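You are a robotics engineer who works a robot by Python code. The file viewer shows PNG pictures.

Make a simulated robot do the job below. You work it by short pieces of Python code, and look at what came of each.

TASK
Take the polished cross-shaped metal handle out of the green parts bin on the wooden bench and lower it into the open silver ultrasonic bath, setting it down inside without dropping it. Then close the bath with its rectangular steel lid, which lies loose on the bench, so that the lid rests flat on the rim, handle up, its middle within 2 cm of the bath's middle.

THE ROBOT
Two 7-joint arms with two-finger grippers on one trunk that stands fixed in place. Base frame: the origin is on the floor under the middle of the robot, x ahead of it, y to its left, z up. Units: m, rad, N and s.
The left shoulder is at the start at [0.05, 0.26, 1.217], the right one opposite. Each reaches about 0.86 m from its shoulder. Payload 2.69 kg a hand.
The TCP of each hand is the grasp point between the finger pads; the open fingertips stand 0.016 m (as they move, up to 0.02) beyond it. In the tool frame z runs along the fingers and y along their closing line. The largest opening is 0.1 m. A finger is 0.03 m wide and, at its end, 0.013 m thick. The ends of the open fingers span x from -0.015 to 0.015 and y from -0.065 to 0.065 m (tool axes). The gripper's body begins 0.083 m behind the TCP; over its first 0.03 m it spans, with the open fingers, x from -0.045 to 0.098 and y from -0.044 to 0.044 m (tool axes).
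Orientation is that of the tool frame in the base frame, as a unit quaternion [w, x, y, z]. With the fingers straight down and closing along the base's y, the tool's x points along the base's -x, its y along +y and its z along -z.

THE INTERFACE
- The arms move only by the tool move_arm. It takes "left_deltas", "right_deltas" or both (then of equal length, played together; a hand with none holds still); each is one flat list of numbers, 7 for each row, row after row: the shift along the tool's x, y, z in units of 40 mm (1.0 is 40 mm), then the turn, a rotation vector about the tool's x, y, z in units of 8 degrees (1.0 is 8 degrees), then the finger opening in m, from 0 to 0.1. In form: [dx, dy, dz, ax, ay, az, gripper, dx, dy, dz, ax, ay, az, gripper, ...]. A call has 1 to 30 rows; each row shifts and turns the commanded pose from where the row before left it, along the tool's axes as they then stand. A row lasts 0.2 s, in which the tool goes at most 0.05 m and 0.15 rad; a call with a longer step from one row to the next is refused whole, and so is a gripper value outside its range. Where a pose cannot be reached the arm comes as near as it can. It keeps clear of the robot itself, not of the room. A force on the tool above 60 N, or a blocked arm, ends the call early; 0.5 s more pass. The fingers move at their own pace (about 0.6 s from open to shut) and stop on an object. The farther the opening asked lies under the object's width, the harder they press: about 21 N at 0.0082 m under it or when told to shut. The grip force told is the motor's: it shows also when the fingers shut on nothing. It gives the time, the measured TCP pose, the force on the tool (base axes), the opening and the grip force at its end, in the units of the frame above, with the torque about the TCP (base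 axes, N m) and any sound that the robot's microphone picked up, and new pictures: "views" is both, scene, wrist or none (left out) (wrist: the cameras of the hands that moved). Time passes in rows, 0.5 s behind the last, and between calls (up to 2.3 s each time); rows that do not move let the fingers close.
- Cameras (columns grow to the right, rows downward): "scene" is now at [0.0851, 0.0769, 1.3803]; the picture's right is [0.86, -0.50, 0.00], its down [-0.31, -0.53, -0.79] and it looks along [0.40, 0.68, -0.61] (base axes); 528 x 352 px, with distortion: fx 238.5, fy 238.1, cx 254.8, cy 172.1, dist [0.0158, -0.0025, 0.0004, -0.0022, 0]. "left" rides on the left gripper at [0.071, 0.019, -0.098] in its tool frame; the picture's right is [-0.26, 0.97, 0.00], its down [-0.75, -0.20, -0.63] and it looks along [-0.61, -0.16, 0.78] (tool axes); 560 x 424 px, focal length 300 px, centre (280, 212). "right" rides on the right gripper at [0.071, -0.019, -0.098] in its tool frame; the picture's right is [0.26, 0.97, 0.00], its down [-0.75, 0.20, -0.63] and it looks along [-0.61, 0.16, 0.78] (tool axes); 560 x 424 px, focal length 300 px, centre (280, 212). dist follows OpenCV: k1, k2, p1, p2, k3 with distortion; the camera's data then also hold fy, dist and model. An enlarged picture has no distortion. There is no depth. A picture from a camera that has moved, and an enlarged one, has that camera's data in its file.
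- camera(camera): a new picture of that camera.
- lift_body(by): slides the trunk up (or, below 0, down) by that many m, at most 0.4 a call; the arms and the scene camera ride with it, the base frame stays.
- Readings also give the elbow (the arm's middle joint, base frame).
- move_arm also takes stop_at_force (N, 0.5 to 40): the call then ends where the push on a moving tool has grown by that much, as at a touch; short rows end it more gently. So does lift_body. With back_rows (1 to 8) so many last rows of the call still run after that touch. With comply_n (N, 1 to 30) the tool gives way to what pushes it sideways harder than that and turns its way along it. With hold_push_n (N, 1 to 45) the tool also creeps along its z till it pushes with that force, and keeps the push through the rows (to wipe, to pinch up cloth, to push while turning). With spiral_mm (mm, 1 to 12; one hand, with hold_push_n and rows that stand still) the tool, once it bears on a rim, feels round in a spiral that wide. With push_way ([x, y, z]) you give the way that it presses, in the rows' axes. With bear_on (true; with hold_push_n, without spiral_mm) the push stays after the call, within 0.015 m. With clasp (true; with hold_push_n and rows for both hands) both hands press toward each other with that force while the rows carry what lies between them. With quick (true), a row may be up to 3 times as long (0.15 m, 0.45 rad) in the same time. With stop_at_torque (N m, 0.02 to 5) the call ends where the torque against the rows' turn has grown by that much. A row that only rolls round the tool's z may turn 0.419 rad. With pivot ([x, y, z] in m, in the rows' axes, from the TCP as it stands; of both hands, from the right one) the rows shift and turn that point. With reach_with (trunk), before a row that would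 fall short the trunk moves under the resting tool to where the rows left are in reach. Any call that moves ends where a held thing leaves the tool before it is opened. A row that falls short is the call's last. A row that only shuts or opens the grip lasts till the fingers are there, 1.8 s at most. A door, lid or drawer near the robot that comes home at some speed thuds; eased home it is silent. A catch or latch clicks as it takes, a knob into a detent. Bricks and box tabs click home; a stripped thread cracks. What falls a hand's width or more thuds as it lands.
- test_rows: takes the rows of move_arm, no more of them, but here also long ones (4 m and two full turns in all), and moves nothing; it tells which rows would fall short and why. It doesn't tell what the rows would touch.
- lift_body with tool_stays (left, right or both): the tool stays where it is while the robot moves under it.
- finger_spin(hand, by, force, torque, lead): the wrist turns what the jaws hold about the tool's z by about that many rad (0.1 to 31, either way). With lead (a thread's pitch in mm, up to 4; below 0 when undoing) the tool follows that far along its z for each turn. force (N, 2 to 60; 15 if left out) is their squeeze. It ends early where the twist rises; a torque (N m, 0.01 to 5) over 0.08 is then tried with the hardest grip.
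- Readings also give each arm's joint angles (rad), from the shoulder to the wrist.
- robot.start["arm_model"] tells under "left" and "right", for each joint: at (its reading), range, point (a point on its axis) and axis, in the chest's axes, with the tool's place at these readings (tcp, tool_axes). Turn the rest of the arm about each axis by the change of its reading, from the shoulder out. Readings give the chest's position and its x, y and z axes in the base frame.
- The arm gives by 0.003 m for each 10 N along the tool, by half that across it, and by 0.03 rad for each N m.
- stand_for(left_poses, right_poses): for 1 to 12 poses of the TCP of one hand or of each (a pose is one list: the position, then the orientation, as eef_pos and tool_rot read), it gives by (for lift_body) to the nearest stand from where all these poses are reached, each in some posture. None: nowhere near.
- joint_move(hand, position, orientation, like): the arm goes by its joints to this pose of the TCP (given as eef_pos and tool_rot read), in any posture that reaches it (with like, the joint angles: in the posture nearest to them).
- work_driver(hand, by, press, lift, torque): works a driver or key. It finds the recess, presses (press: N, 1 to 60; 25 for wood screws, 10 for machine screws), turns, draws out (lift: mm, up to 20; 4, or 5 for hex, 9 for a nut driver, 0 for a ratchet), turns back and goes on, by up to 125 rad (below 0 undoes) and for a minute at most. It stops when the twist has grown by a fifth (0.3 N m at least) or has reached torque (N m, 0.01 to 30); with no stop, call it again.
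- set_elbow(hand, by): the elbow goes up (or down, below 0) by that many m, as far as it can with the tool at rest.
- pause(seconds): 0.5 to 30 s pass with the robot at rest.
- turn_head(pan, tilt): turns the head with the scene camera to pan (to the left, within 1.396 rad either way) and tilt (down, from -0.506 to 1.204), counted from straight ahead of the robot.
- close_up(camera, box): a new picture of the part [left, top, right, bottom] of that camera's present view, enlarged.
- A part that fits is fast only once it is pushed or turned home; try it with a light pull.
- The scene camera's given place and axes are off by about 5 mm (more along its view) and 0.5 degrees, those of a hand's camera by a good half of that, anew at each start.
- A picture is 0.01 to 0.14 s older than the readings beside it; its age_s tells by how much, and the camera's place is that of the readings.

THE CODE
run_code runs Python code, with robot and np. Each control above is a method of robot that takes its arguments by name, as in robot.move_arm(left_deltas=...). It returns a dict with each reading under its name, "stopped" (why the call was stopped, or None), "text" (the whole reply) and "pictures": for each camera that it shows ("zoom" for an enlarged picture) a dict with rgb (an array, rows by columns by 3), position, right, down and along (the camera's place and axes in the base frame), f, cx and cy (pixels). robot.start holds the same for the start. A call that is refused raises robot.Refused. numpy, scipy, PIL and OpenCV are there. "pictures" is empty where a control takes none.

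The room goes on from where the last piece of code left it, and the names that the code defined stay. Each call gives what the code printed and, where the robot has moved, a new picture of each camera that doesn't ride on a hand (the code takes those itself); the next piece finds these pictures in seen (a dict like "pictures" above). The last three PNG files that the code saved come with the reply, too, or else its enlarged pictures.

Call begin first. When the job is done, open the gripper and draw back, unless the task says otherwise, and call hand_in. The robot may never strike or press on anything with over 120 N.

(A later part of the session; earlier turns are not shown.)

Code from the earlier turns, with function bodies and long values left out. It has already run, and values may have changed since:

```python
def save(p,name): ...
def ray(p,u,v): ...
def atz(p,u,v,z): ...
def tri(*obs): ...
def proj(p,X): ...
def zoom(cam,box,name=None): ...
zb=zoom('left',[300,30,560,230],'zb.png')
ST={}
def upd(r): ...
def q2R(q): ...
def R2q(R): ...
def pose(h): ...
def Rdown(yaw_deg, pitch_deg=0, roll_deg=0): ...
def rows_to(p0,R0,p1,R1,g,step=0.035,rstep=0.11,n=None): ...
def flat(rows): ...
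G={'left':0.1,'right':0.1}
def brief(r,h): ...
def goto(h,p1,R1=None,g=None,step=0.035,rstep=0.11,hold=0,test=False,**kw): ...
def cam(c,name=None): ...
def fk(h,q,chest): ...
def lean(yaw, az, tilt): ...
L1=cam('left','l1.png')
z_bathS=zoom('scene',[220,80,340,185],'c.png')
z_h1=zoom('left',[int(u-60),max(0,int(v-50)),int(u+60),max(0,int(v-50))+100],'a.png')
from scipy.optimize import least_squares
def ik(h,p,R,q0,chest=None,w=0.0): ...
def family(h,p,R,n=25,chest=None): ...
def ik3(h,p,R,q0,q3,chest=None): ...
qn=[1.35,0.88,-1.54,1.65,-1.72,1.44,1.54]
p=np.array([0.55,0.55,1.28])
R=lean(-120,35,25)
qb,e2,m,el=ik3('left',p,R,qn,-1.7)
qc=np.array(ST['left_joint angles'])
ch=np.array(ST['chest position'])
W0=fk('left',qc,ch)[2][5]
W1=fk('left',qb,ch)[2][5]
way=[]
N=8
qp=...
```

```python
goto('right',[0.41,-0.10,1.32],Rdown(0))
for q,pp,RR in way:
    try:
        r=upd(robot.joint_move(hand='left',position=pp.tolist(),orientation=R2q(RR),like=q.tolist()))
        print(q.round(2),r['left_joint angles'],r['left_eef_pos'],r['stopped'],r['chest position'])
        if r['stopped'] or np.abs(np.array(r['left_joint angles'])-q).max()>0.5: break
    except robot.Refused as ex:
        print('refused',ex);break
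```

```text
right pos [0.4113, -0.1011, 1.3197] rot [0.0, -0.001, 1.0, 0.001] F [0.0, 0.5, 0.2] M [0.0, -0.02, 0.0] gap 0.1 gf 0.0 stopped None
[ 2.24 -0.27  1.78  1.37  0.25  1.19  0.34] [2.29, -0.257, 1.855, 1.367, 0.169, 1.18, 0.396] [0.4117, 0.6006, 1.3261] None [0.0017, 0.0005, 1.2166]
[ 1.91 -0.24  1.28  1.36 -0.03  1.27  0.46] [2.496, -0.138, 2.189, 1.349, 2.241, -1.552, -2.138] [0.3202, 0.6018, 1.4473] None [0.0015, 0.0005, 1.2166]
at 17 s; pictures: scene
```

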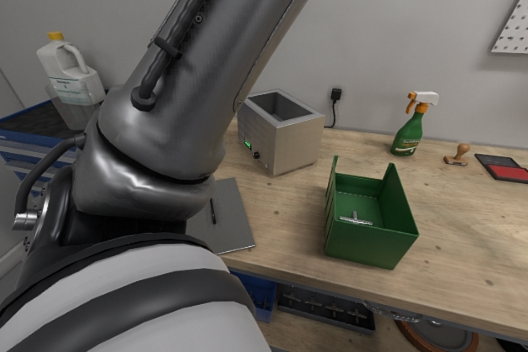

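```python
def plan_swing(qc,qb,Wm,N):
    ch=np.array(ST['chest position'])
    W0=fk('left',qc,ch)[2][5]; W1=fk('left',qb,ch)[2][5]
    way=[];qp=qc.copy()
    for t in np.linspace(0,1,N+1)[1:]:
        q=qc+(qb-qc)*t
        W=W0+(Wm-W0)*min(1,t/0.25) if t<0.7 else Wm+(W1-Wm)*(t-0.7)/0.3
        def f(x):
            qq=q.copy();qq[[0,1,3]]=x
            return fk('left',qq,ch)[2][5]-W
        s=least_squares(f,qp[[0,1,3]]);q[[0,1,3]]=s.x;qp=q
        pp,RR,pts=fk('left',q,ch);way.append((q.copy(),pp,RR))
        print(q.round(2),'tcp',pp.round(3),'elbow',pts[3].round(3),'wrist',pts[5].round(3))
    return way
qc=np.array(ST['left_joint angles'])
qb2=qb.copy();qb2[4]+=np.pi;qb2[5]*=-1;qb2[6]-=np.pi
way=plan_swing(qc,qb2,np.array([0.42,0.66,1.49]),8)
```

```text
[ 2.24 -0.    1.7   1.18  2.14 -1.57 -2.12] tcp [0.265 0.628 1.544] elbow [0.313 0.279 1.419] wrist [0.448 0.564 1.477]
[ 2.02  0.33  1.22  0.85  2.03 -1.6  -2.1 ] tcp [0.278 0.626 1.634] elbow [0.324 0.385 1.356] wrist [0.42 0.66 1.49]
[ 1.8   0.47  0.73  0.85  1.93 -1.62 -2.08] tcp [0.383 0.529 1.643] elbow [0.329 0.422 1.295] wrist [0.42 0.66 1.49]
[ 1.66  0.69  0.24  0.85  1.83 -1.64 -2.06] tcp [0.495 0.485 1.567] elbow [0.301 0.474 1.258] wrist [0.42 0.66 1.49]
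[ 1.66  0.9  -0.24  0.85  1.72 -1.66 -2.04] tcp [0.556 0.51  1.459] elbow [0.257 0.517 1.254] wrist [0.42 0.66 1.49]
[ 1.74  1.05 -0.73  0.96  1.62 -1.69 -2.03] tcp [0.566 0.544 1.362] elbow [0.221 0.541 1.261] wrist [0.43  0.633 1.486]
[ 1.92  1.11 -1.21  1.14  1.52 -1.71 -2.01] tcp [0.558 0.547 1.3  ] elbow [0.202 0.548 1.279] wrist [0.454 0.567 1.476]
[ 2.18  1.07 -1.7   1.25  1.41 -1.73 -1.99] tcp [0.55 0.55 1.28] elbow [0.198 0.54  1.316] wrist [0.479 0.501 1.466]
at 17 s; pictures: none, as the robot has not moved
```

```python
for q,pp,RR in way:
    try:
        r=upd(robot.joint_move(hand='left',position=pp.tolist(),orientation=R2q(RR),like=q.tolist()))
        print(q.round(2),r['left_joint angles'],r['left_eef_pos'],r['stopped'],r['chest position'])
        if r['stopped'] or np.abs(np.array(r['left_joint angles'])-q).max()>0.5: break
    except robot.Refused as ex:
        print('refused',ex);break
```

```text
[ 2.24 -0.    1.7   1.18  2.14 -1.57 -2.12] [2.335, 0.021, 1.859, 1.168, 1.986, -1.67, -2.077] [0.2652, 0.6285, 1.5456] None [0.0015, 0.0003, 1.2166]
[ 2.02  0.33  1.22  0.85  2.03 -1.6  -2.1 ] [2.4, 0.34, 1.943, 0.838, 1.192, -1.972, -2.094] [0.2777, 0.6269, 1.634] None [-0.0005, -0.0002, 1.2157]
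at 20 s; pictures: scene
```

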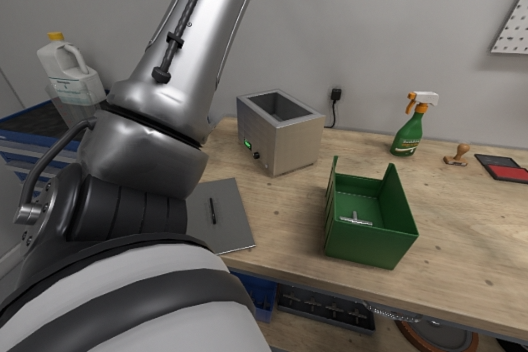

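```python
print(ST['left_elbow'])
r=upd(robot.set_elbow(hand='left',by=-0.2));print(r['text'])
```

```text
[0.2618, 0.3884, 1.4388]
clock: 22.6
left_eef_pos: [0.2786, 0.6267, 1.6338]
left_tool_rot: [0.921, 0.065, -0.38, 0.059]
left_contact_force: [1.2, 0.1, -0.3]
left_moment: [0.0, -0.01, 0.0]
left_finger_gap: 0.1003
left_finger_force: 0.1
left_joint angles: [1.735, 0.525, 0.606, 0.857, 2.786, -1.384, -2.346]
left_elbow: [0.3209, 0.4347, 1.2846]
left hand out of reach, approached as far as the arm can: row 1
right_eef_pos: [0.4117, -0.0995, 1.3191]
right_tool_rot: [0.0, 0.0, 1.0, 0.0]
right_contact_force: [-0.5, 0.6, 0.7]
right_moment: [-0.01, 0.0, 0.05]
right_finger_gap: 0.1
right_finger_force: 0.1
right_joint angles: [2.292, 0.421, -1.602, 1.524, -0.909, 1.848, -1.953]
right_elbow: [0.2834, -0.3773, 1.4246]
trunk travel left (down, up): [-0.275, 0.048]
chest position: [-0.0, -0.0007, 1.2218]
chest axes: [[1.0, 0.0, 0.0], [0.0, 1.0, -0.0003], [0.0, 0.0003, 1.0]]
head pan, tilt: [1.042, 0.661]
at 23 s; pictures: scene
```

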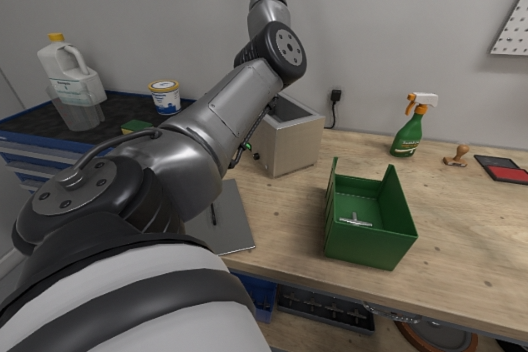

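```python
for q,pp,RR in way[3:]:
    try:
        r=upd(robot.joint_move(hand='left',position=pp.tolist(),orientation=R2q(RR),like=q.tolist()))
        print(q.round(2),r['left_joint angles'],r['left_eef_pos'],r['stopped'],r['chest position'])
        if r['stopped'] or np.abs(np.array(r['left_joint angles'])-q).max()>0.9: break
    except robot.Refused as ex:
        print('refused',ex);break
```

```text
[ 1.66  0.69  0.24  0.85  1.83 -1.64 -2.06] [1.641, 0.691, 0.248, 0.864, 1.834, -1.637, -2.061] [0.4949, 0.485, 1.5678] None [-0.0002, -0.0009, 1.2216]
[ 1.66  0.9  -0.24  0.85  1.72 -1.66 -2.04] [1.644, 0.927, -0.288, 0.859, 1.778, -1.641, -2.058] [0.5561, 0.5098, 1.4588] None [-0.0004, 0.0004, 1.2234]
[ 1.74  1.05 -0.73  0.96  1.62 -1.69 -2.03] [1.712, 1.068, -0.723, 0.972, 1.634, -1.669, -2.025] [0.5661, 0.5442, 1.3616] None [-0.0005, 0.0005, 1.2236]
[ 1.92  1.11 -1.21  1.14  1.52 -1.71 -2.01] [1.85, 1.107, -1.117, 1.148, 1.471, -1.726, -2.007] [0.5577, 0.5471, 1.3007] None [-0.0011, -0.0005, 1.2217]
[ 2.18  1.07 -1.7   1.25  1.41 -1.73 -1.99] [2.225, 1.066, -1.784, 1.264, 1.445, -1.695, -1.983] [0.5497, 0.55, 1.2803] None [0.0007, 0.0003, 1.2221]
at 31 s; pictures: scene
```

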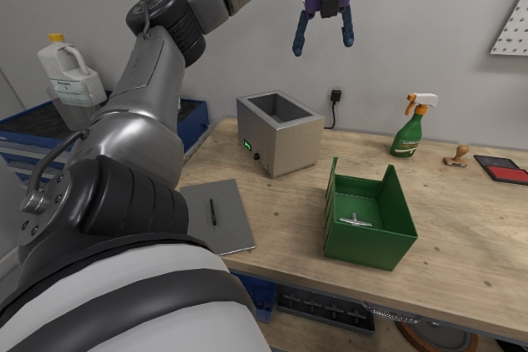

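```python
r=goto('left',[0.51,0.33,1.2],Rdown(-136))
r=goto('left',[0.50,0.285,1.08],Rdown(-136),g=0.06)
print(r['left_joint angles'],r['left_elbow'],r['chest position'])
L4=cam('left','l4.png')
def zoom_at(c,P,X,half,name):
    u,v=proj(P,X);H,Wd=P['rgb'].shape[:2]
    hw=half*Wd/H
    l=min(max(0,u-hw),Wd-2*hw);t=min(max(0,v-half),H-2*half)
    return zoom(c,[int(l),int(t),int(l+2*hw),int(t+2*half)],name)
z_h2=zoom_at('left',L4,[0.51,0.295,0.91],50,'a.png')
```

```text
left pos [0.5103, 0.3288, 1.1998] rot [0.001, 0.926, 0.378, -0.001] F [0.3, 0.6, -0.6] M [-0.01, -0.01, -0.01] gap 0.1003 gf 0.0 stopped None
left pos [0.5004, 0.2864, 1.0802] rot [0.0, 0.928, 0.373, -0.001] F [-0.4, 0.8, 0.0] M [0.0, 0.02, 0.01] gap 0.0598 gf 0.1 stopped None
[1.888, 0.887, -1.81, 1.716, 1.77, -1.552, -1.573] [0.2651, 0.5032, 1.2867] [-0.0005, -0.0008, 1.2206]
at 34 s; pictures: scene, l4.png, a.png
```

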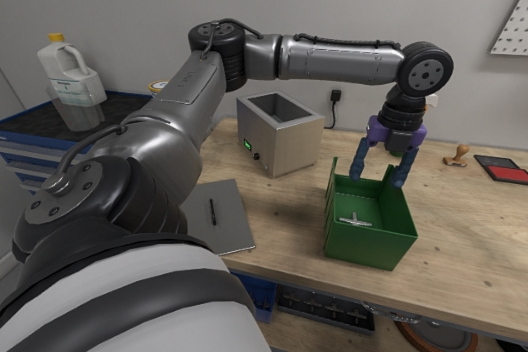

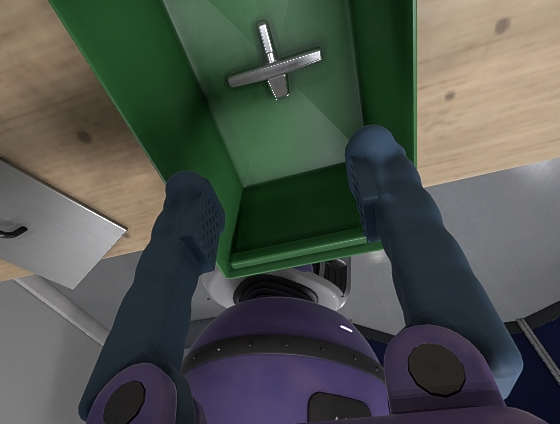

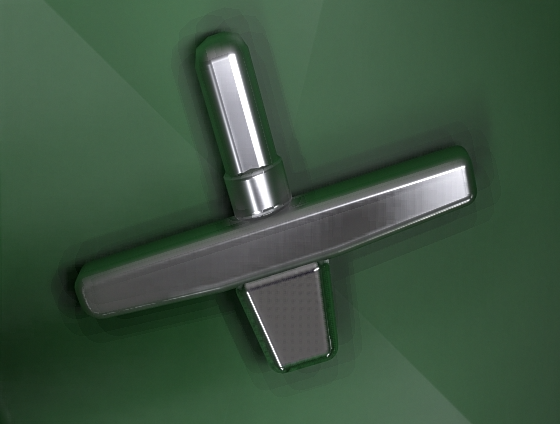

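```python
S2=cam('scene')
z_hS=zoom_at('scene',S2,[0.51,0.295,0.91],30,'b.png')
for nm,a,b in [('stem tip',(272,103),(217,35)),('barL',(139,230),(82,295)),('barR',(417,212),(473,173)),('hub end',(279,305),(308,366)),('collar',(273,183),(252,172)),('hub top near L',(253,250),(249,288)),('hub top near R',(302,247),(318,268)),('hub top far L',(261,304),(283,366)),('hub top far R',(297,303),(329,354)),('bar top L1',(146,229),(86,283)),('bar top R1',(412,207),(463,167)),('bar top R2',(413,226),(468,197))]:
    print(nm,tri((z_h1,*a),(z_h2,*b)), atz(z_h2,*b,0.91))
print(z_h1['position'],z_h2['position'])
```

```text
stem tip (array([0.5311, 0.3198, 0.9118]), [0.0008, 0.0008]) [0.5302 0.3195 0.91  ]
barL (array([0.4798, 0.3238, 0.915 ]), [0.0008, 0.0008]) [0.4775 0.3234 0.91  ]
barR (array([0.5352, 0.2689, 0.9172]), [0.0008, 0.0008]) [0.5337 0.2669 0.91  ]
hub end (array([0.4901, 0.2787, 0.918 ]), [0.0009, 0.0009]) [0.4871 0.2768 0.91  ]
collar (array([0.515 , 0.3044, 0.9144]), [0.0006, 0.0006]) [0.5136 0.3038 0.91  ]
hub top near L (array([0.4973, 0.2958, 0.9174]), [0.0007, 0.0007]) [0.4948 0.2946 0.91  ]
hub top near R (array([0.507 , 0.2858, 0.9172]), [0.0007, 0.0007]) [0.5048 0.2844 0.91  ]
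hub top far L (array([0.487 , 0.2827, 0.9166]), [0.0005, 0.0005]) [0.4846 0.2813 0.91  ]
hub top far R (array([0.4945, 0.2764, 0.9204]), [0.0005, 0.0005]) [0.4913 0.2742 0.91  ]
bar top L1 (array([0.4825, 0.3235, 0.9179]), [0.0, 0.0]) [0.48   0.3236 0.91  ]
bar top R1 (array([0.5353, 0.2712, 0.9181]), [0.0009, 0.0009]) [0.5337 0.2692 0.91  ]
bar top R2 (array([0.5319, 0.2682, 0.9212]), [0.0007, 0.0007]) [0.5298 0.2655 0.91  ]
[0.5443 0.3939 1.2749] [0.5639 0.3218 1.1781]
at 34 s; pictures: b.png
```

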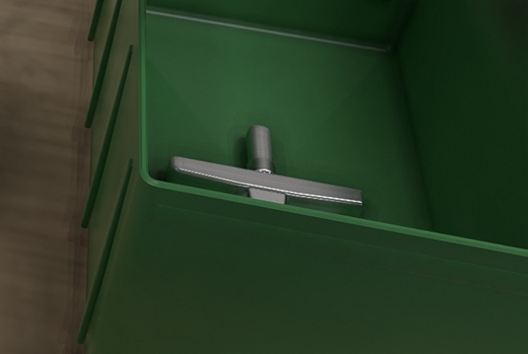

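```python
r=goto('left',[0.5245,0.3133,1.06],Rdown(-135),g=0.036)
r=goto('left',[0.5245,0.3133,0.965],Rdown(-135),step=0.02,stop_at_force=8)
print(r['left_joint angles'],r['left_elbow'],r['chest position'])
L5=cam('left','l5.png')
z_h3=zoom_at('left',L5,[0.515,0.303,0.915],90,'a.png')
```

```text
left pos [0.5241, 0.3154, 1.059] rot [0.0, 0.925, 0.38, -0.002] F [0.0, 0.1, 0.2] M [0.01, -0.01, -0.02] gap 0.036 gf 0.0 stopped None
left pos [0.5264, 0.3106, 0.9669] rot [0.001, 0.923, 0.384, 0.005] F [-0.3, 0.3, 0.4] M [0.01, -0.03, 0.01] gap 0.036 gf 0.0 stopped None
[1.688, 0.869, -1.895, 1.606, 1.632, -1.328, -1.635] [0.276, 0.4998, 1.2469] [0.0001, 0.0007, 1.2241]
at 39 s; pictures: scene, l5.png, a.png
```

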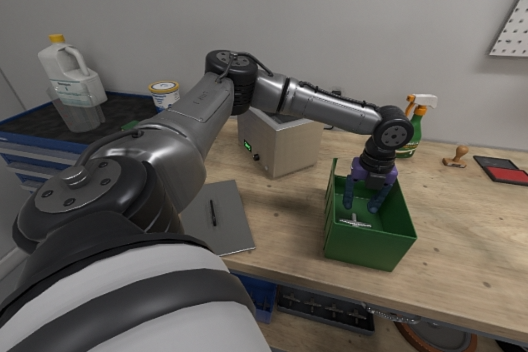

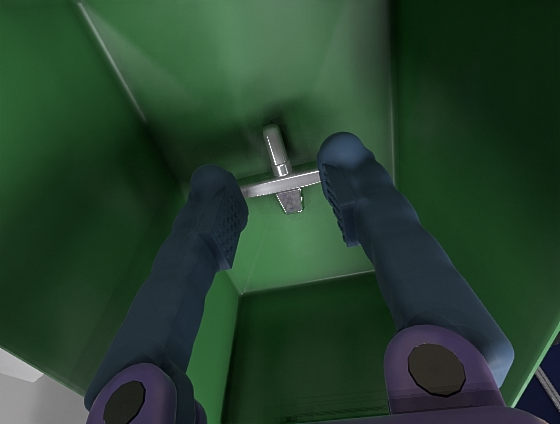

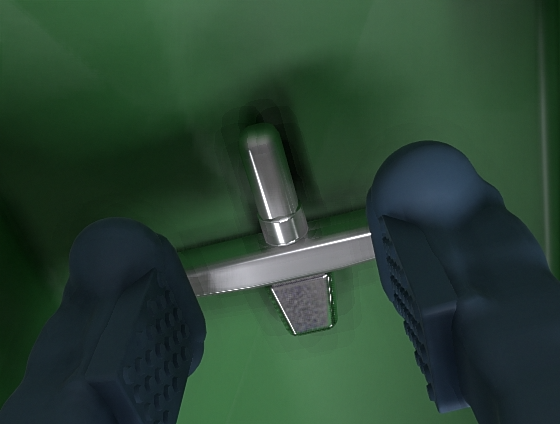

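```python
p0,R0_=pose('left')
for nm,a,b,c in [('stem tip',(272,103),(217,35),(256,122)),('collar',(273,183),(252,172),(280,215)),('hubNL',(253,250),(249,288),(274,289)),('hubNR',(302,247),(318,268),(329,277)),('hubFL',(261,304),(283,366),(297,333)),('hubFR',(297,303),(329,354),(331,326)),('bar far edge',(273,209),(266,217),(288,247))]:
    X,e=tri((z_h1,*a),(z_h2,*b),(z_h3,*c));print(nm,X,e,'tool',R0_.inv().apply(X-p0))
```

```text
stem tip [0.5312 0.3195 0.9122] [0.0009, 0.0008, 0.0006] tool [ 0.0093 -0.0032  0.0548]
collar [0.5154 0.3043 0.9166] [0.001, 0.0005, 0.0008] tool [-0.0126 -0.0037  0.0502]
hubNL [0.4979 0.2959 0.92  ] [0.001, 0.0005, 0.0008] tool [-0.031  -0.0101  0.0466]
hubNR [0.5076 0.2858 0.9197] [0.0012, 0.0006, 0.0011] tool [-0.0312  0.0038  0.047 ]
hubFL [0.4875 0.2828 0.9187] [0.0009, 0.0003, 0.0008] tool [-0.0475 -0.0082  0.0477]
hubFR [0.4944 0.2759 0.9193] [0.0005, 0.0005, 0.0004] tool [-0.0475  0.0015  0.0472]
bar far edge [0.5102 0.2991 0.9192] [0.0016, 0.0006, 0.001] tool [-0.02   -0.0037  0.0475]
at 39 s; pictures: none, as the robot has not moved
```

```python
r=goto('left',[0.5228,0.3116,0.945],Rdown(-135),step=0.01,stop_at_force=5,hold=2)
p0,R0_=pose('left')
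r=goto('left',[0.5228,0.3116,0.915],Rdown(-135),step=0.002,stop_at_force=3)
print(r['text'])
L6=cam('left','l6.png')
```

```text
left pos [0.5226, 0.3122, 0.9436] rot [0.0, 0.923, 0.385, -0.001] F [-0.2, -0.3, 0.4] M [0.01, -0.01, -0.01] gap 0.036 gf 0.0 stopped None
left pos [0.5232, 0.3135, 0.923] rot [0.0, 0.923, 0.385, -0.001] F [0.7, -0.3, 0.6] M [0.0, 0.0, -0.01] gap 0.036 gf 0.1 stopped stopped in row 13 (left hand): the force on the tool changed by as much as was asked; the commanded pose now lies on the row's line, as far along as the tool got
clock: 43.3
left_eef_pos: [0.5232, 0.3135, 0.923]
left_tool_rot: [0.0, 0.923, 0.385, -0.001]
left_contact_force: [0.7, -0.3, 0.6]
left_moment: [0.0, 0.0, -0.01]
left_finger_gap: 0.036
left_finger_force: 0.1
left_joint angles: [1.602, 0.859, -1.906, 1.58, 1.592, -1.262, -1.639]
left_elbow: [0.279, 0.4968, 1.2251]
right_eef_pos: [0.4118, -0.1001, 1.3212]
right_tool_rot: [0.0, 0.0, 1.0, 0.0]
right_contact_force: [0.3, 0.0, -0.2]
right_moment: [-0.02, 0.02, -0.01]
right_finger_gap: 0.1
right_finger_force: 0.1
right_joint angles: [2.288, 0.424, -1.606, 1.534, -0.911, 1.84, -1.951]
right_elbow: [0.2835, -0.377, 1.4301]
left joints allow a turn about the tool's z of: [1.222, -4.538]
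trunk travel left (down, up): [-0.283, 0.039]
chest position: [-0.0, 0.0007, 1.2241]
chest axes: [[1.0, 0.0, 0.0001], [0.0, 1.0, 0.0], [-0.0001, 0.0, 1.0]]
head pan, tilt: [1.042, 0.661]
stopped in row 13 (left hand): the force on the tool changed by as much as was asked; the commanded pose now lies on the row's line, as far along as the tool got
at 43 s; pictures: scene, l6.png
```

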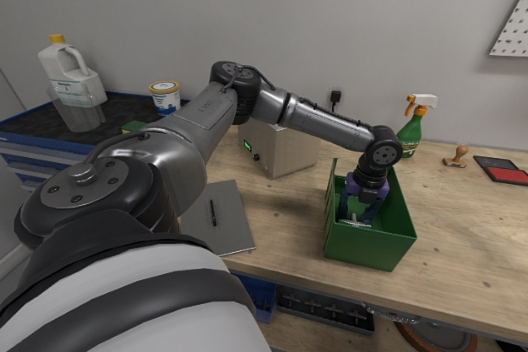

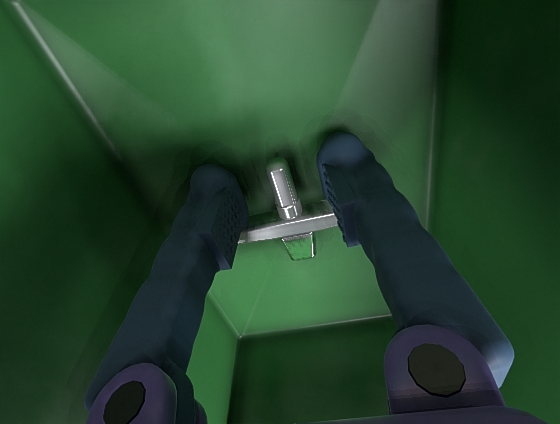

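```python
rows=[[0,0,0,0,0,0,g] for g in (0.028,0.02,0.014,0.008,0.0,0.0,0.0,0.0)]
r=upd(robot.move_arm(left_deltas=flat(rows)));G['left']=0.0;brief(r,'left')
L7=cam('left','l7.png')
z=zoom('left',[190,120,390,280],'a.png')
```

```text
left pos [0.5231, 0.3136, 0.9227] rot [0.001, 0.923, 0.385, -0.001] F [0.0, 1.1, 0.3] M [-0.04, 0.04, 0.01] gap 0.0102 gf 20.7 stopped None
at 45 s; pictures: scene, l7.png, a.png
```

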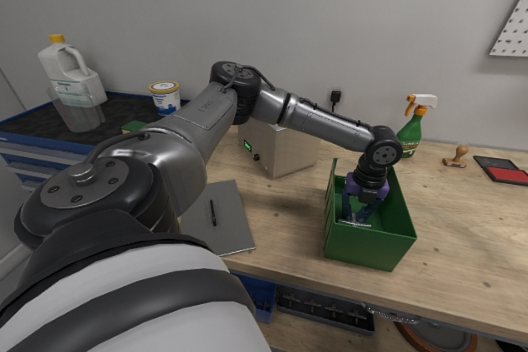

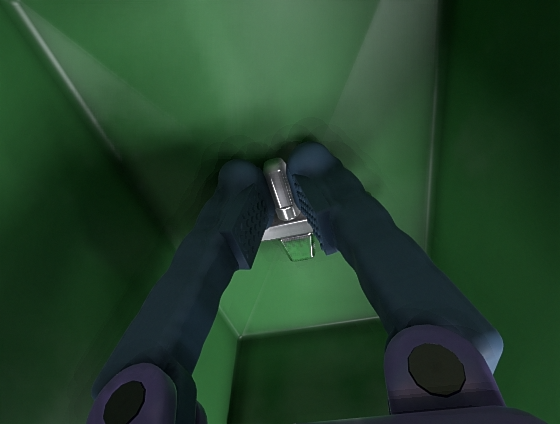

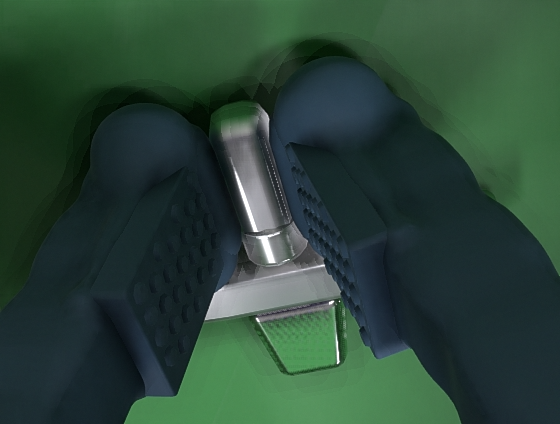

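```python
p0,_=pose('left')
r=goto('left',p0+[0,0,0.015],step=0.004,hold=4)
r=upd(robot.pause(seconds=2));brief(r,'left')
z=zoom('left',[190,120,390,280],'a.png')
S3=cam('scene');z=zoom_at('scene',S3,[0.515,0.30,0.93],30,'b.png')
```

```text
left pos [0.523, 0.311, 0.9384] rot [0.0, 0.923, 0.385, -0.001] F [0.0, 0.7, -1.5] M [0.0, -0.01, 0.0] gap 0.0102 gf 21.0 stopped None
left pos [0.523, 0.311, 0.9384] rot [0.0, 0.923, 0.385, -0.001] F [0.7, 0.0, -1.0] M [0.01, 0.01, 0.0] gap 0.0102 gf 20.5 stopped None
at 49 s; pictures: scene, a.png, b.png
```

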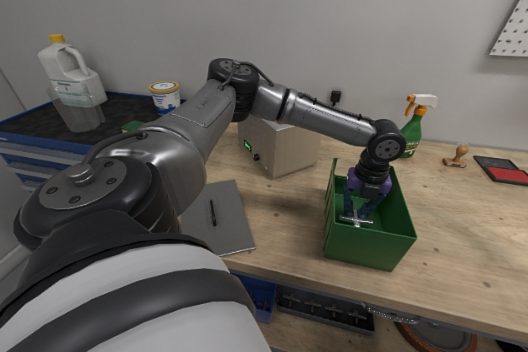

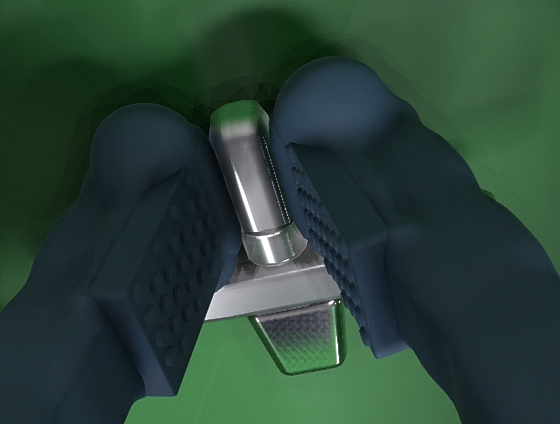

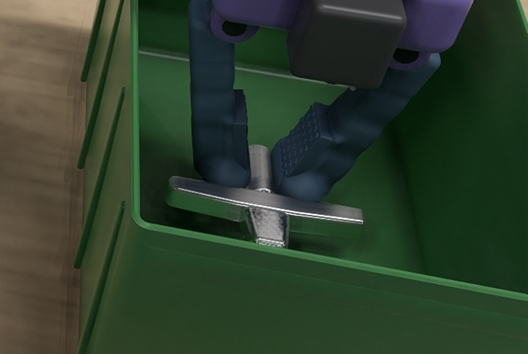

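```python
r=goto('left',[0.523,0.311,1.15],Rdown(-135),step=0.018)
z=zoom('left',[190,120,390,280],'a.png')
p0,R0_=pose('left')
Pa=np.array([0.524,0.642,1.15]);Ra=lean(-93,60,6)
Pb=np.array([0.524,0.642,1.07]);Rb=Rdown(-93)
Pc=np.array([0.524,0.642,0.97])
rows=rows_to(p0,R0_,Pa,Ra,0,step=0.025)+rows_to(Pa,Ra,Pb,Rb,0,step=0.02)+rows_to(Pb,Rb,Pc,Rb,0,step=0.02)
print(len(rows),robot.test_rows(left_deltas=flat(rows))['text'])
```

```text
left pos [0.5232, 0.3117, 1.1514] rot [0.001, 0.925, 0.381, 0.001] F [-0.5, 0.0, -1.0] M [0.05, -0.03, -0.01] gap 0.0102 gf 20.5 stopped None
24 every row is in reach
at 52 s; pictures: scene, a.png
```

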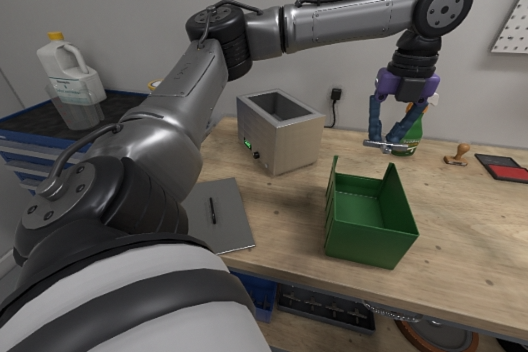

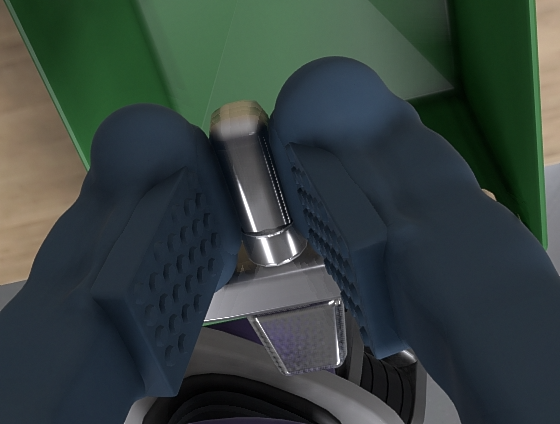

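```python
r=goto('left',Pa,Ra,step=0.022,rstep=0.07,hold=2)
print(r['left_joint angles'],r['left_elbow'],r['chest position'])
L8=cam('left','l8.png')
S4=cam('scene');z=zoom_at('scene',S4,[0.524,0.66,1.1],60,'b.png')
```

```text
left pos [0.5242, 0.6432, 1.1475] rot [-0.019, 0.724, 0.687, 0.052] F [0.6, 1.0, -1.0] M [0.05, -0.01, 0.0] gap 0.0102 gf 21.3 stopped None
[1.967, 1.075, -1.791, 0.888, 1.543, -1.721, -1.84] [0.2114, 0.5393, 1.2838] [0.0007, -0.0, 1.2177]
at 56 s; pictures: scene, l8.png, b.png
```

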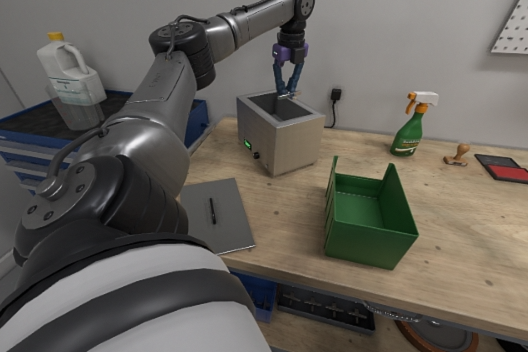

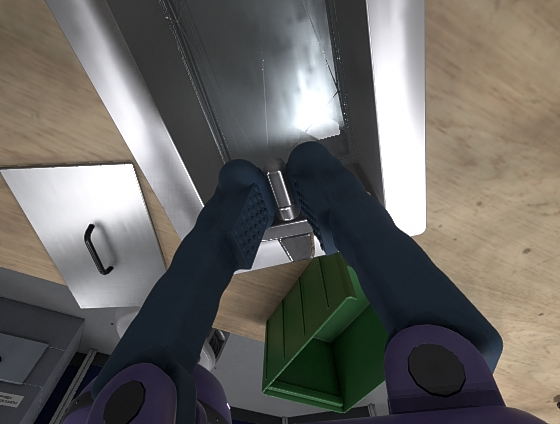

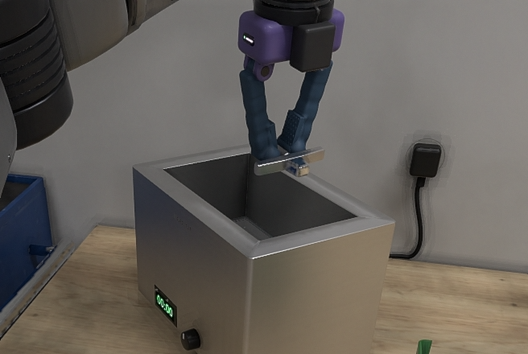

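```python
for uv in [(371,60),(381,190),(97,30),(203,200),(424,60),(426,230)]: print(uv,atz(L8,*uv,1.078))
r=goto('left',[0.524,0.642,1.115],lean(-93,60,2),step=0.012,stop_at_force=4)
r=goto('left',[0.524,0.642,1.05],Rdown(-93),step=0.01,stop_at_force=4)
print(r['left_joint angles'],r['left_elbow'],r['chest position'])
L9=cam('left','l9.png')
S4=cam('scene');z=zoom_at('scene',S4,[0.524,0.66,1.1],60,'b.png')
```

```text
(371, 60) [0.5852 0.6681 1.078 ]
(381, 190) [0.5795 0.5873 1.078 ]
(97, 30) [0.4565 0.7245 1.078 ]
(203, 200) [0.463  0.6184 1.078 ]
(424, 60) [0.6121 0.6592 1.078 ]
(426, 230) [0.6065 0.543  1.078 ]
left pos [0.523, 0.6421, 1.1163] rot [0.0, 0.725, 0.688, 0.017] F [0.6, -0.6, -0.9] M [0.05, -0.02, 0.02] gap 0.0102 gf 21.0 stopped None
left pos [0.5241, 0.641, 1.0486] rot [-0.002, 0.726, 0.687, 0.0] F [-0.4, 0.2, -1.4] M [0.02, -0.01, 0.01] gap 0.0102 gf 20.7 stopped None
[1.754, 1.087, -1.784, 0.85, 1.665, -1.592, -1.869] [0.2179, 0.5427, 1.2453] [0.0007, -0.0001, 1.2193]
at 61 s; pictures: scene, l9.png, b.png
```

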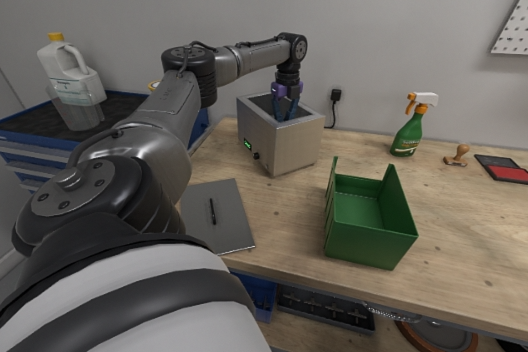

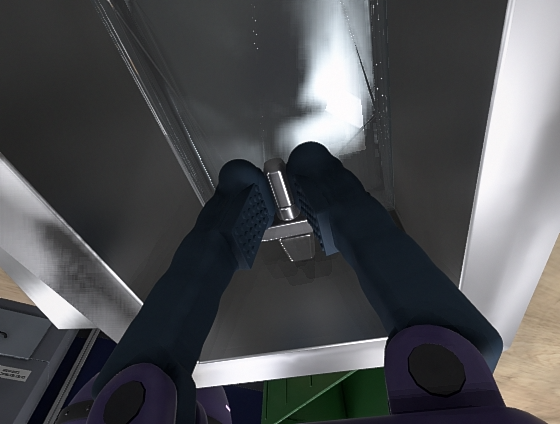

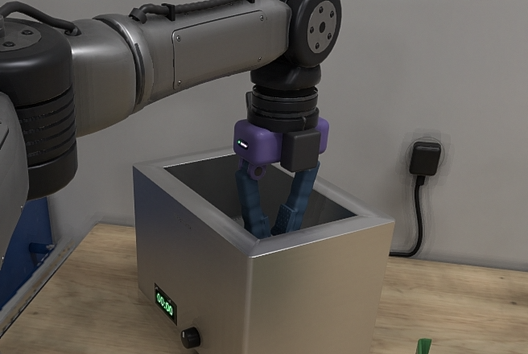

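```python
r=goto('left',[0.524,0.642,1.015],Rdown(-93),step=0.005,stop_at_force=3)
if not r['stopped']:
    r=goto('left',[0.524,0.642,0.965],Rdown(-93),step=0.002,stop_at_force=3)
print(r['text'])
L10=cam('left','l10.png')
z=zoom('left',[190,120,390,280],'a.png')
S4=cam('scene');z=zoom_at('scene',S4,[0.524,0.66,1.1],60,'b.png')
```

```text
left pos [0.5248, 0.6399, 1.0158] rot [-0.001, 0.726, 0.687, 0.001] F [-0.3, -1.0, -1.3] M [0.01, -0.01, 0.01] gap 0.0102 gf 20.8 stopped None
left pos [0.5233, 0.6439, 0.9803] rot [0.0, 0.724, 0.69, -0.003] F [0.0, 0.7, 0.7] M [-0.03, -0.03, 0.02] gap 0.0102 gf 20.7 stopped stopped in row 20 (left hand): the force on the tool changed by as much as was asked; the commanded pose now lies on the row's line, as far along as the tool got
clock: 67.0
left_eef_pos: [0.5233, 0.6439, 0.9803]
left_tool_rot: [0.0, 0.724, 0.69, -0.003]
left_contact_force: [0.0, 0.7, 0.7]
left_moment: [-0.03, -0.03, 0.02]
left_finger_gap: 0.0102
left_finger_force: 20.7
left_joint angles: [1.628, 1.079, -1.826, 0.829, 1.731, -1.445, -1.883]
left_elbow: [0.2227, 0.5411, 1.2208]
right_eef_pos: [0.4119, -0.1001, 1.3212]
right_tool_rot: [0.0, 0.0, 1.0, 0.0]
right_contact_force: [-0.2, -0.1, 0.0]
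right_moment: [0.02, -0.02, -0.01]
right_finger_gap: 0.1
right_finger_force: 0.2
right_joint angles: [2.297, 0.417, -1.6, 1.513, -0.906, 1.855, -1.957]
right_elbow: [0.2839, -0.375, 1.4238]
left joints allow a turn about the tool's z of: [1.047, -4.887]
trunk travel left (down, up): [-0.276, 0.047]
chest position: [0.0003, -0.0004, 1.2185]
chest axes: [[1.0, 0.0, 0.0], [0.0, 1.0, 0.0], [0.0, 0.0, 1.0]]
head pan, tilt: [1.042, 0.661]
stopped in row 20 (left hand): the force on the tool changed by as much as was asked; the commanded pose now lies on the row's line, as far along as the tool got
at 67 s; pictures: scene, l10.png, a.png, b.png
```

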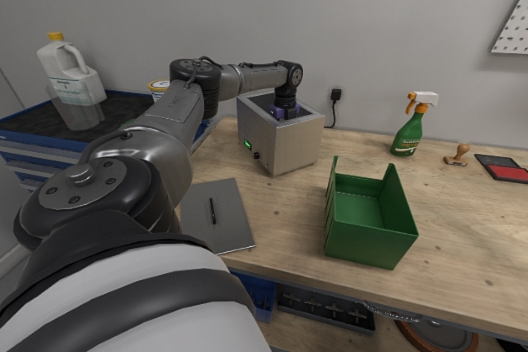

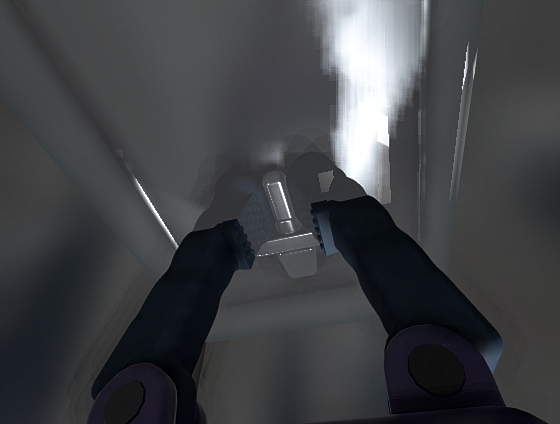

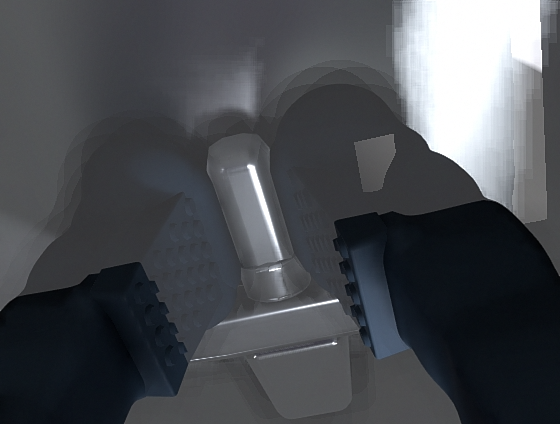

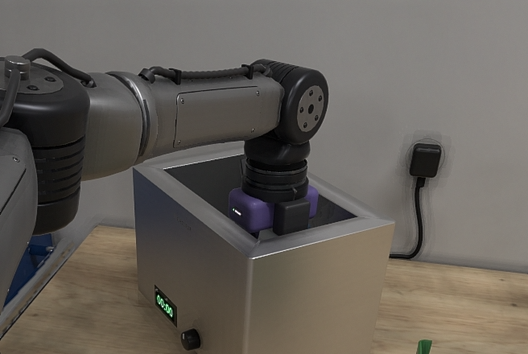

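```python
r=upd(robot.pause(seconds=1.5));brief(r,'left')
if r['left_contact_force'][2]>-0.4:
    rows=[[0,0,0,0,0,0,g] for g in (0.006,0.010,0.014,0.018,0.022,0.026,0.028,0.028,0.028)]
    r=upd(robot.move_arm(left_deltas=flat(rows)));G['left']=0.028;brief(r,'left')
z=zoom('left',[190,120,390,280],'a.png')
```

```text
left pos [0.5233, 0.6439, 0.9803] rot [0.0, 0.724, 0.69, -0.003] F [-0.8, -0.2, -0.8] M [-0.01, -0.02, -0.04] gap 0.0102 gf 20.9 stopped None
at 68 s; pictures: scene, a.png
```

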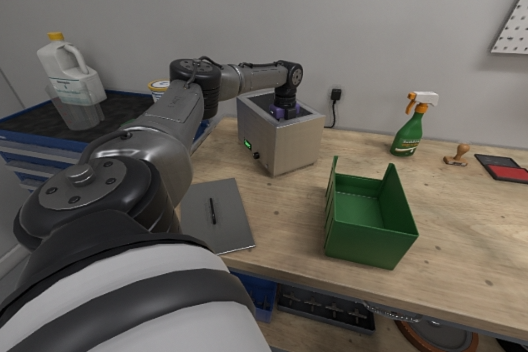

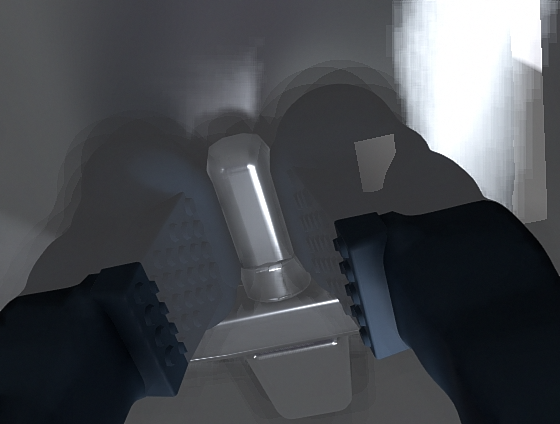

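```python
for i in range(4):
    r=upd(robot.move_arm(left_deltas=flat([[0,0,0.001/0.04,0,0,0,0.0]]+[[0,0,0,0,0,0,0.0]]*5)));brief(r,'left')
    if r['left_contact_force'][2]>0.6: break
r=upd(robot.pause(seconds=1.5));brief(r,'left')
```

```text
left pos [0.5229, 0.6425, 0.9798] rot [0.0, 0.724, 0.69, -0.003] F [-0.6, -0.7, -0.5] M [0.01, 0.0, 0.0] gap 0.0102 gf 20.6 stopped None
left pos [0.5228, 0.6425, 0.9798] rot [0.0, 0.724, 0.69, -0.003] F [-0.3, 0.1, 4.5] M [-0.04, 0.01, 0.0] gap 0.0102 gf 21.3 stopped None
left pos [0.5228, 0.6424, 0.9798] rot [0.0, 0.724, 0.69, -0.003] F [-0.3, 1.0, 4.5] M [-0.1, -0.02, 0.02] gap 0.0102 gf 20.4 stopped None
at 73 s; pictures: scene
```

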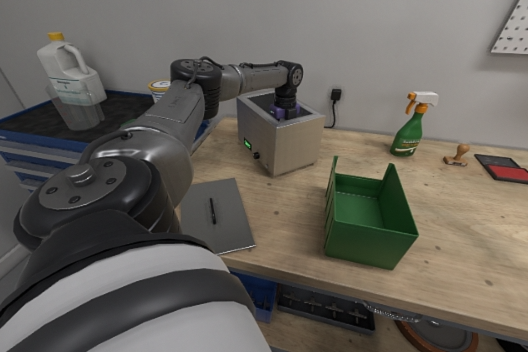

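```python
rows=[[0,0,-0.0005/0.04,0,0,0,0.0]]+[[0,0,0,0,0,0,g] for g in (0.0,0.005,0.010,0.014,0.018,0.022,0.026,0.028,0.028,0.028)]
r=upd(robot.move_arm(left_deltas=flat(rows)));G['left']=0.028;brief(r,'left');print([l for l in r['text'].split('\n') if 'sound' in l or 'heard' in l])
z=zoom('left',[190,120,390,280],'a.png')
```

```text
left pos [0.5241, 0.6423, 0.979] rot [0.003, 0.724, 0.69, -0.003] F [0.2, -0.6, 4.0] M [0.0, 0.0, 0.0] gap 0.0281 gf 0.2 stopped None
[]
at 76 s; pictures: scene, a.png
```

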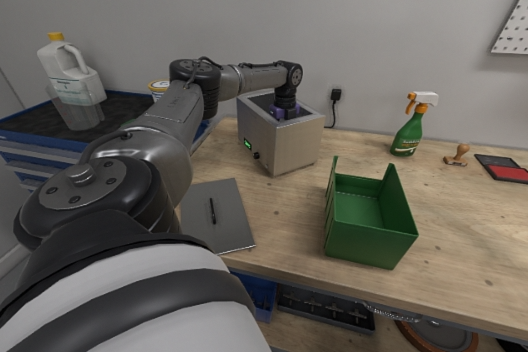

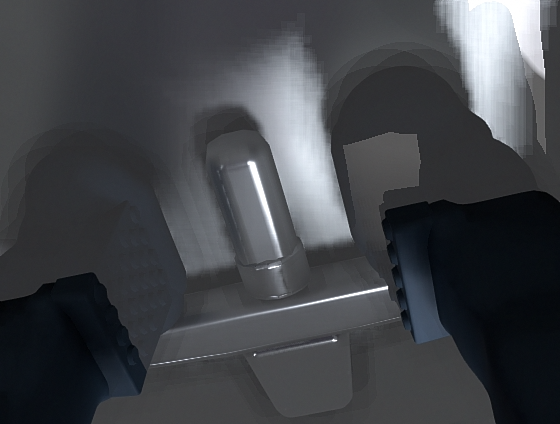

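```python
r=goto('left',[0.524,0.642,1.08],Rdown(-93),step=0.008,stop_at_force=10)
r=goto('left',[0.524,0.642,1.14],lean(-93,60,5),step=0.015)
r=upd(robot.pause(seconds=2))
r=goto('left',[0.515,0.67,1.22],lean(-93,80,24),g=0.09,hold=3)
print(r['left_joint angles'],r['left_elbow'],r['chest position'])
L11=cam('left','l11.png')
z=zoom_at('left',L11,[0.523,0.62,0.97],60,'a.png')
```

```text
left pos [0.5245, 0.6432, 1.0783] rot [-0.001, 0.723, 0.69, -0.001] F [-0.1, -0.7, 0.3] M [-0.02, 0.0, 0.02] gap 0.0281 gf 0.0 stopped None
left pos [0.5242, 0.6407, 1.1416] rot [-0.012, 0.726, 0.686, 0.043] F [-0.5, 0.1, -0.6] M [0.06, 0.02, 0.0] gap 0.0281 gf 0.1 stopped None
left pos [0.5136, 0.6699, 1.2209] rot [-0.125, 0.71, 0.673, 0.167] F [-0.5, -0.2, 0.8] M [-0.03, 0.04, 0.02] gap 0.0895 gf 0.1 stopped None
[2.154, 1.068, -1.892, 1.004, 1.283, -1.752, -1.819] [0.2, 0.5429, 1.3071] [-0.0002, 0.0004, 1.2161]
at 85 s; pictures: scene, l11.png, a.png
```

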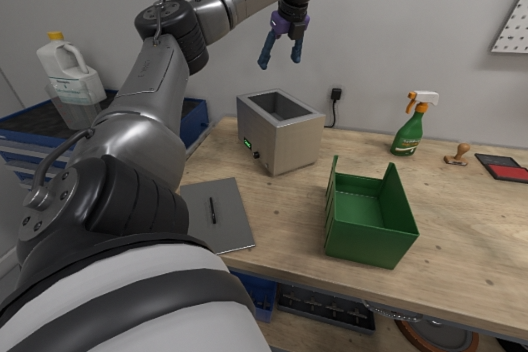

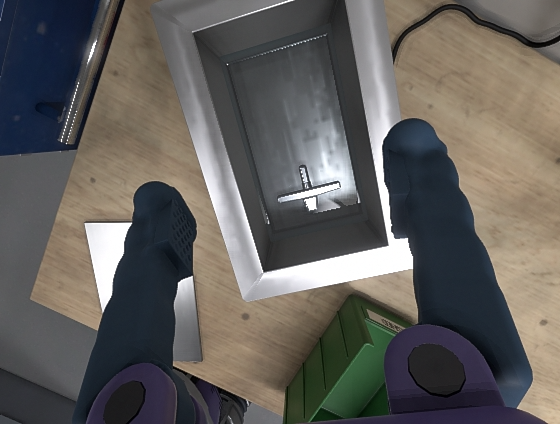

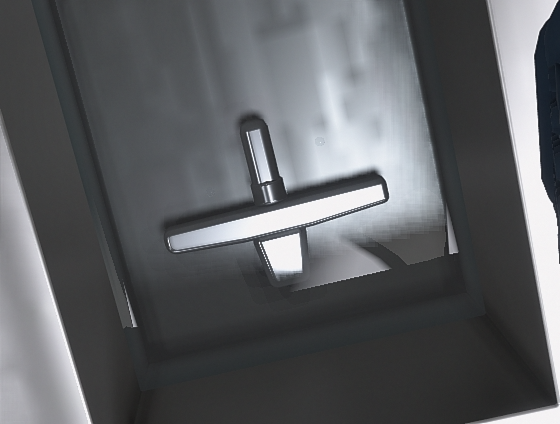

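```python
for a,b,c in [((264,272),(263,140),(107,212)),((387,245),(377,113),(118,358)),((192,32),(151,57),(464,143)),((246,302),(250,160),(62,180))]:
    print(atz(L11,*a,1.078),tri((L11,*a),(z_bathS,*b),(zb,*c)),tri((L11,*a),(zb,*c)))
r=upd(robot.lift_body(by=0.04));print(r['chest position'],r['left_eef_pos'],r['trunk travel left (down, up)'])
p0,R0_=pose('left')
Rl=lean(-106,74,15)
P1=np.array([0.30,0.64,1.17]);P2=np.array([0.235,0.57,1.02]);P3=np.array([0.208,0.513,0.96]);P4=np.array([0.208,0.513,0.925])
rows=rows_to(p0,R0_,P1,Rl,0.05)+rows_to(P1,Rl,P2,Rl,0.05)+rows_to(P2,Rl,P3,Rl,0.05)+rows_to(P3,Rl,P4,Rl,0.05)
print(len(rows),robot.test_rows(left_deltas=flat(rows))['text'])
q=np.array(ST['left_joint angles'])
for P in (P1,P2,P3,P4):
    q,e=ik('left',P,Rl,q,w=0.003);print(q.round(2),round(e,4),fk('left',q,np.array(ST['chest position']))[2][3])
```

```text
[0.4603 0.5775 1.078 ] (array([0.4611, 0.5778, 1.0788]), [0.0006, 0.0011, 0.0016]) (array([0.4614, 0.578 , 1.0807]), [0.0007, 0.0007])
[0.5785 0.5728 1.078 ] (array([0.5801, 0.5717, 1.0782]), [0.0019, 0.0006, 0.0021]) (array([0.5794, 0.5722, 1.0802]), [0.0019, 0.0019])
[0.4696 0.7928 1.078 ] (array([0.4713, 0.7907, 1.0798]), [0.0017, 0.0019, 0.0031]) (array([0.4717, 0.7887, 1.084 ]), [0.0018, 0.0018])
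[0.4326 0.5511 1.078 ] (array([0.4326, 0.5529, 1.079 ]), [0.0013, 0.0025, 0.0017]) (array([0.4336, 0.553 , 1.0811]), [0.0002, 0.0002])
[-0.0002, 0.0013, 1.2582] [0.5154, 0.6696, 1.2608] [-0.316, 0.007]
17 every row is in reach
[ 2.19  1.82 -1.71  1.87  1.29 -1.98 -1.91] 0.0 [0.0009 0.5861 1.2203]
[ 2.08  2.17 -2.01  2.27  1.09 -1.7  -1.75] 0.0 [-0.0951  0.5442  1.1672]
[ 2.03  2.26 -2.25  2.42  0.89 -1.59 -1.59] 0.0 [-0.1206  0.5268  1.1591]
[ 2.04  2.25 -2.38  2.37  0.8  -1.49 -1.57] 0.0 [-0.1188  0.5269  1.1565]
at 86 s; pictures: scene
```

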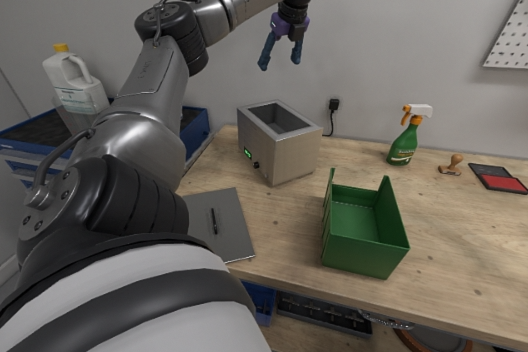

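```python
print('chest edge',atz(L1,50,20,0.9),atz(L11,78,148,0.95),atz(L11,0,155,0.95))
r=goto('left',P1,Rl,g=0.05,step=0.03)
print(r['left_joint angles'],r['left_elbow'],r['chest position'])
La=cam('left'); z_la=zoom_at('left',La,[0.208,0.513,0.92],55,'a.png')
r=goto('left',P2,Rl,step=0.025,hold=2)
print(r['left_joint angles'],r['left_elbow'],r['chest position'])
Lb=cam('left','lb.png'); z_lb=zoom_at('left',Lb,[0.208,0.513,0.92],75,'b.png')
```

```text
chest edge [0.0313 0.809  0.9   ] [0.2425 0.7606 0.95  ] [0.132  0.7847 0.95  ]
left pos [0.2995, 0.6413, 1.1699] rot [-0.076, 0.791, 0.597, 0.105] F [-0.2, 0.2, 0.5] M [-0.03, -0.01, -0.04] gap 0.0495 gf 0.1 stopped None
[2.196, 1.819, -1.709, 1.862, 1.283, -1.984, -1.92] [0.0013, 0.5836, 1.2171] [-0.0004, 0.0004, 1.255]
left pos [0.2361, 0.5663, 1.0186] rot [-0.077, 0.791, 0.598, 0.104] F [-0.2, 0.5, 0.1] M [0.0, 0.02, 0.01] gap 0.0495 gf 0.0 stopped None
[1.843, 2.117, -1.88, 2.269, 1.157, -1.574, -1.682] [-0.0962, 0.5513, 1.2089] [-0.0008, 0.0, 1.257]
at 90 s; pictures: scene, a.png, lb.png, b.png
```

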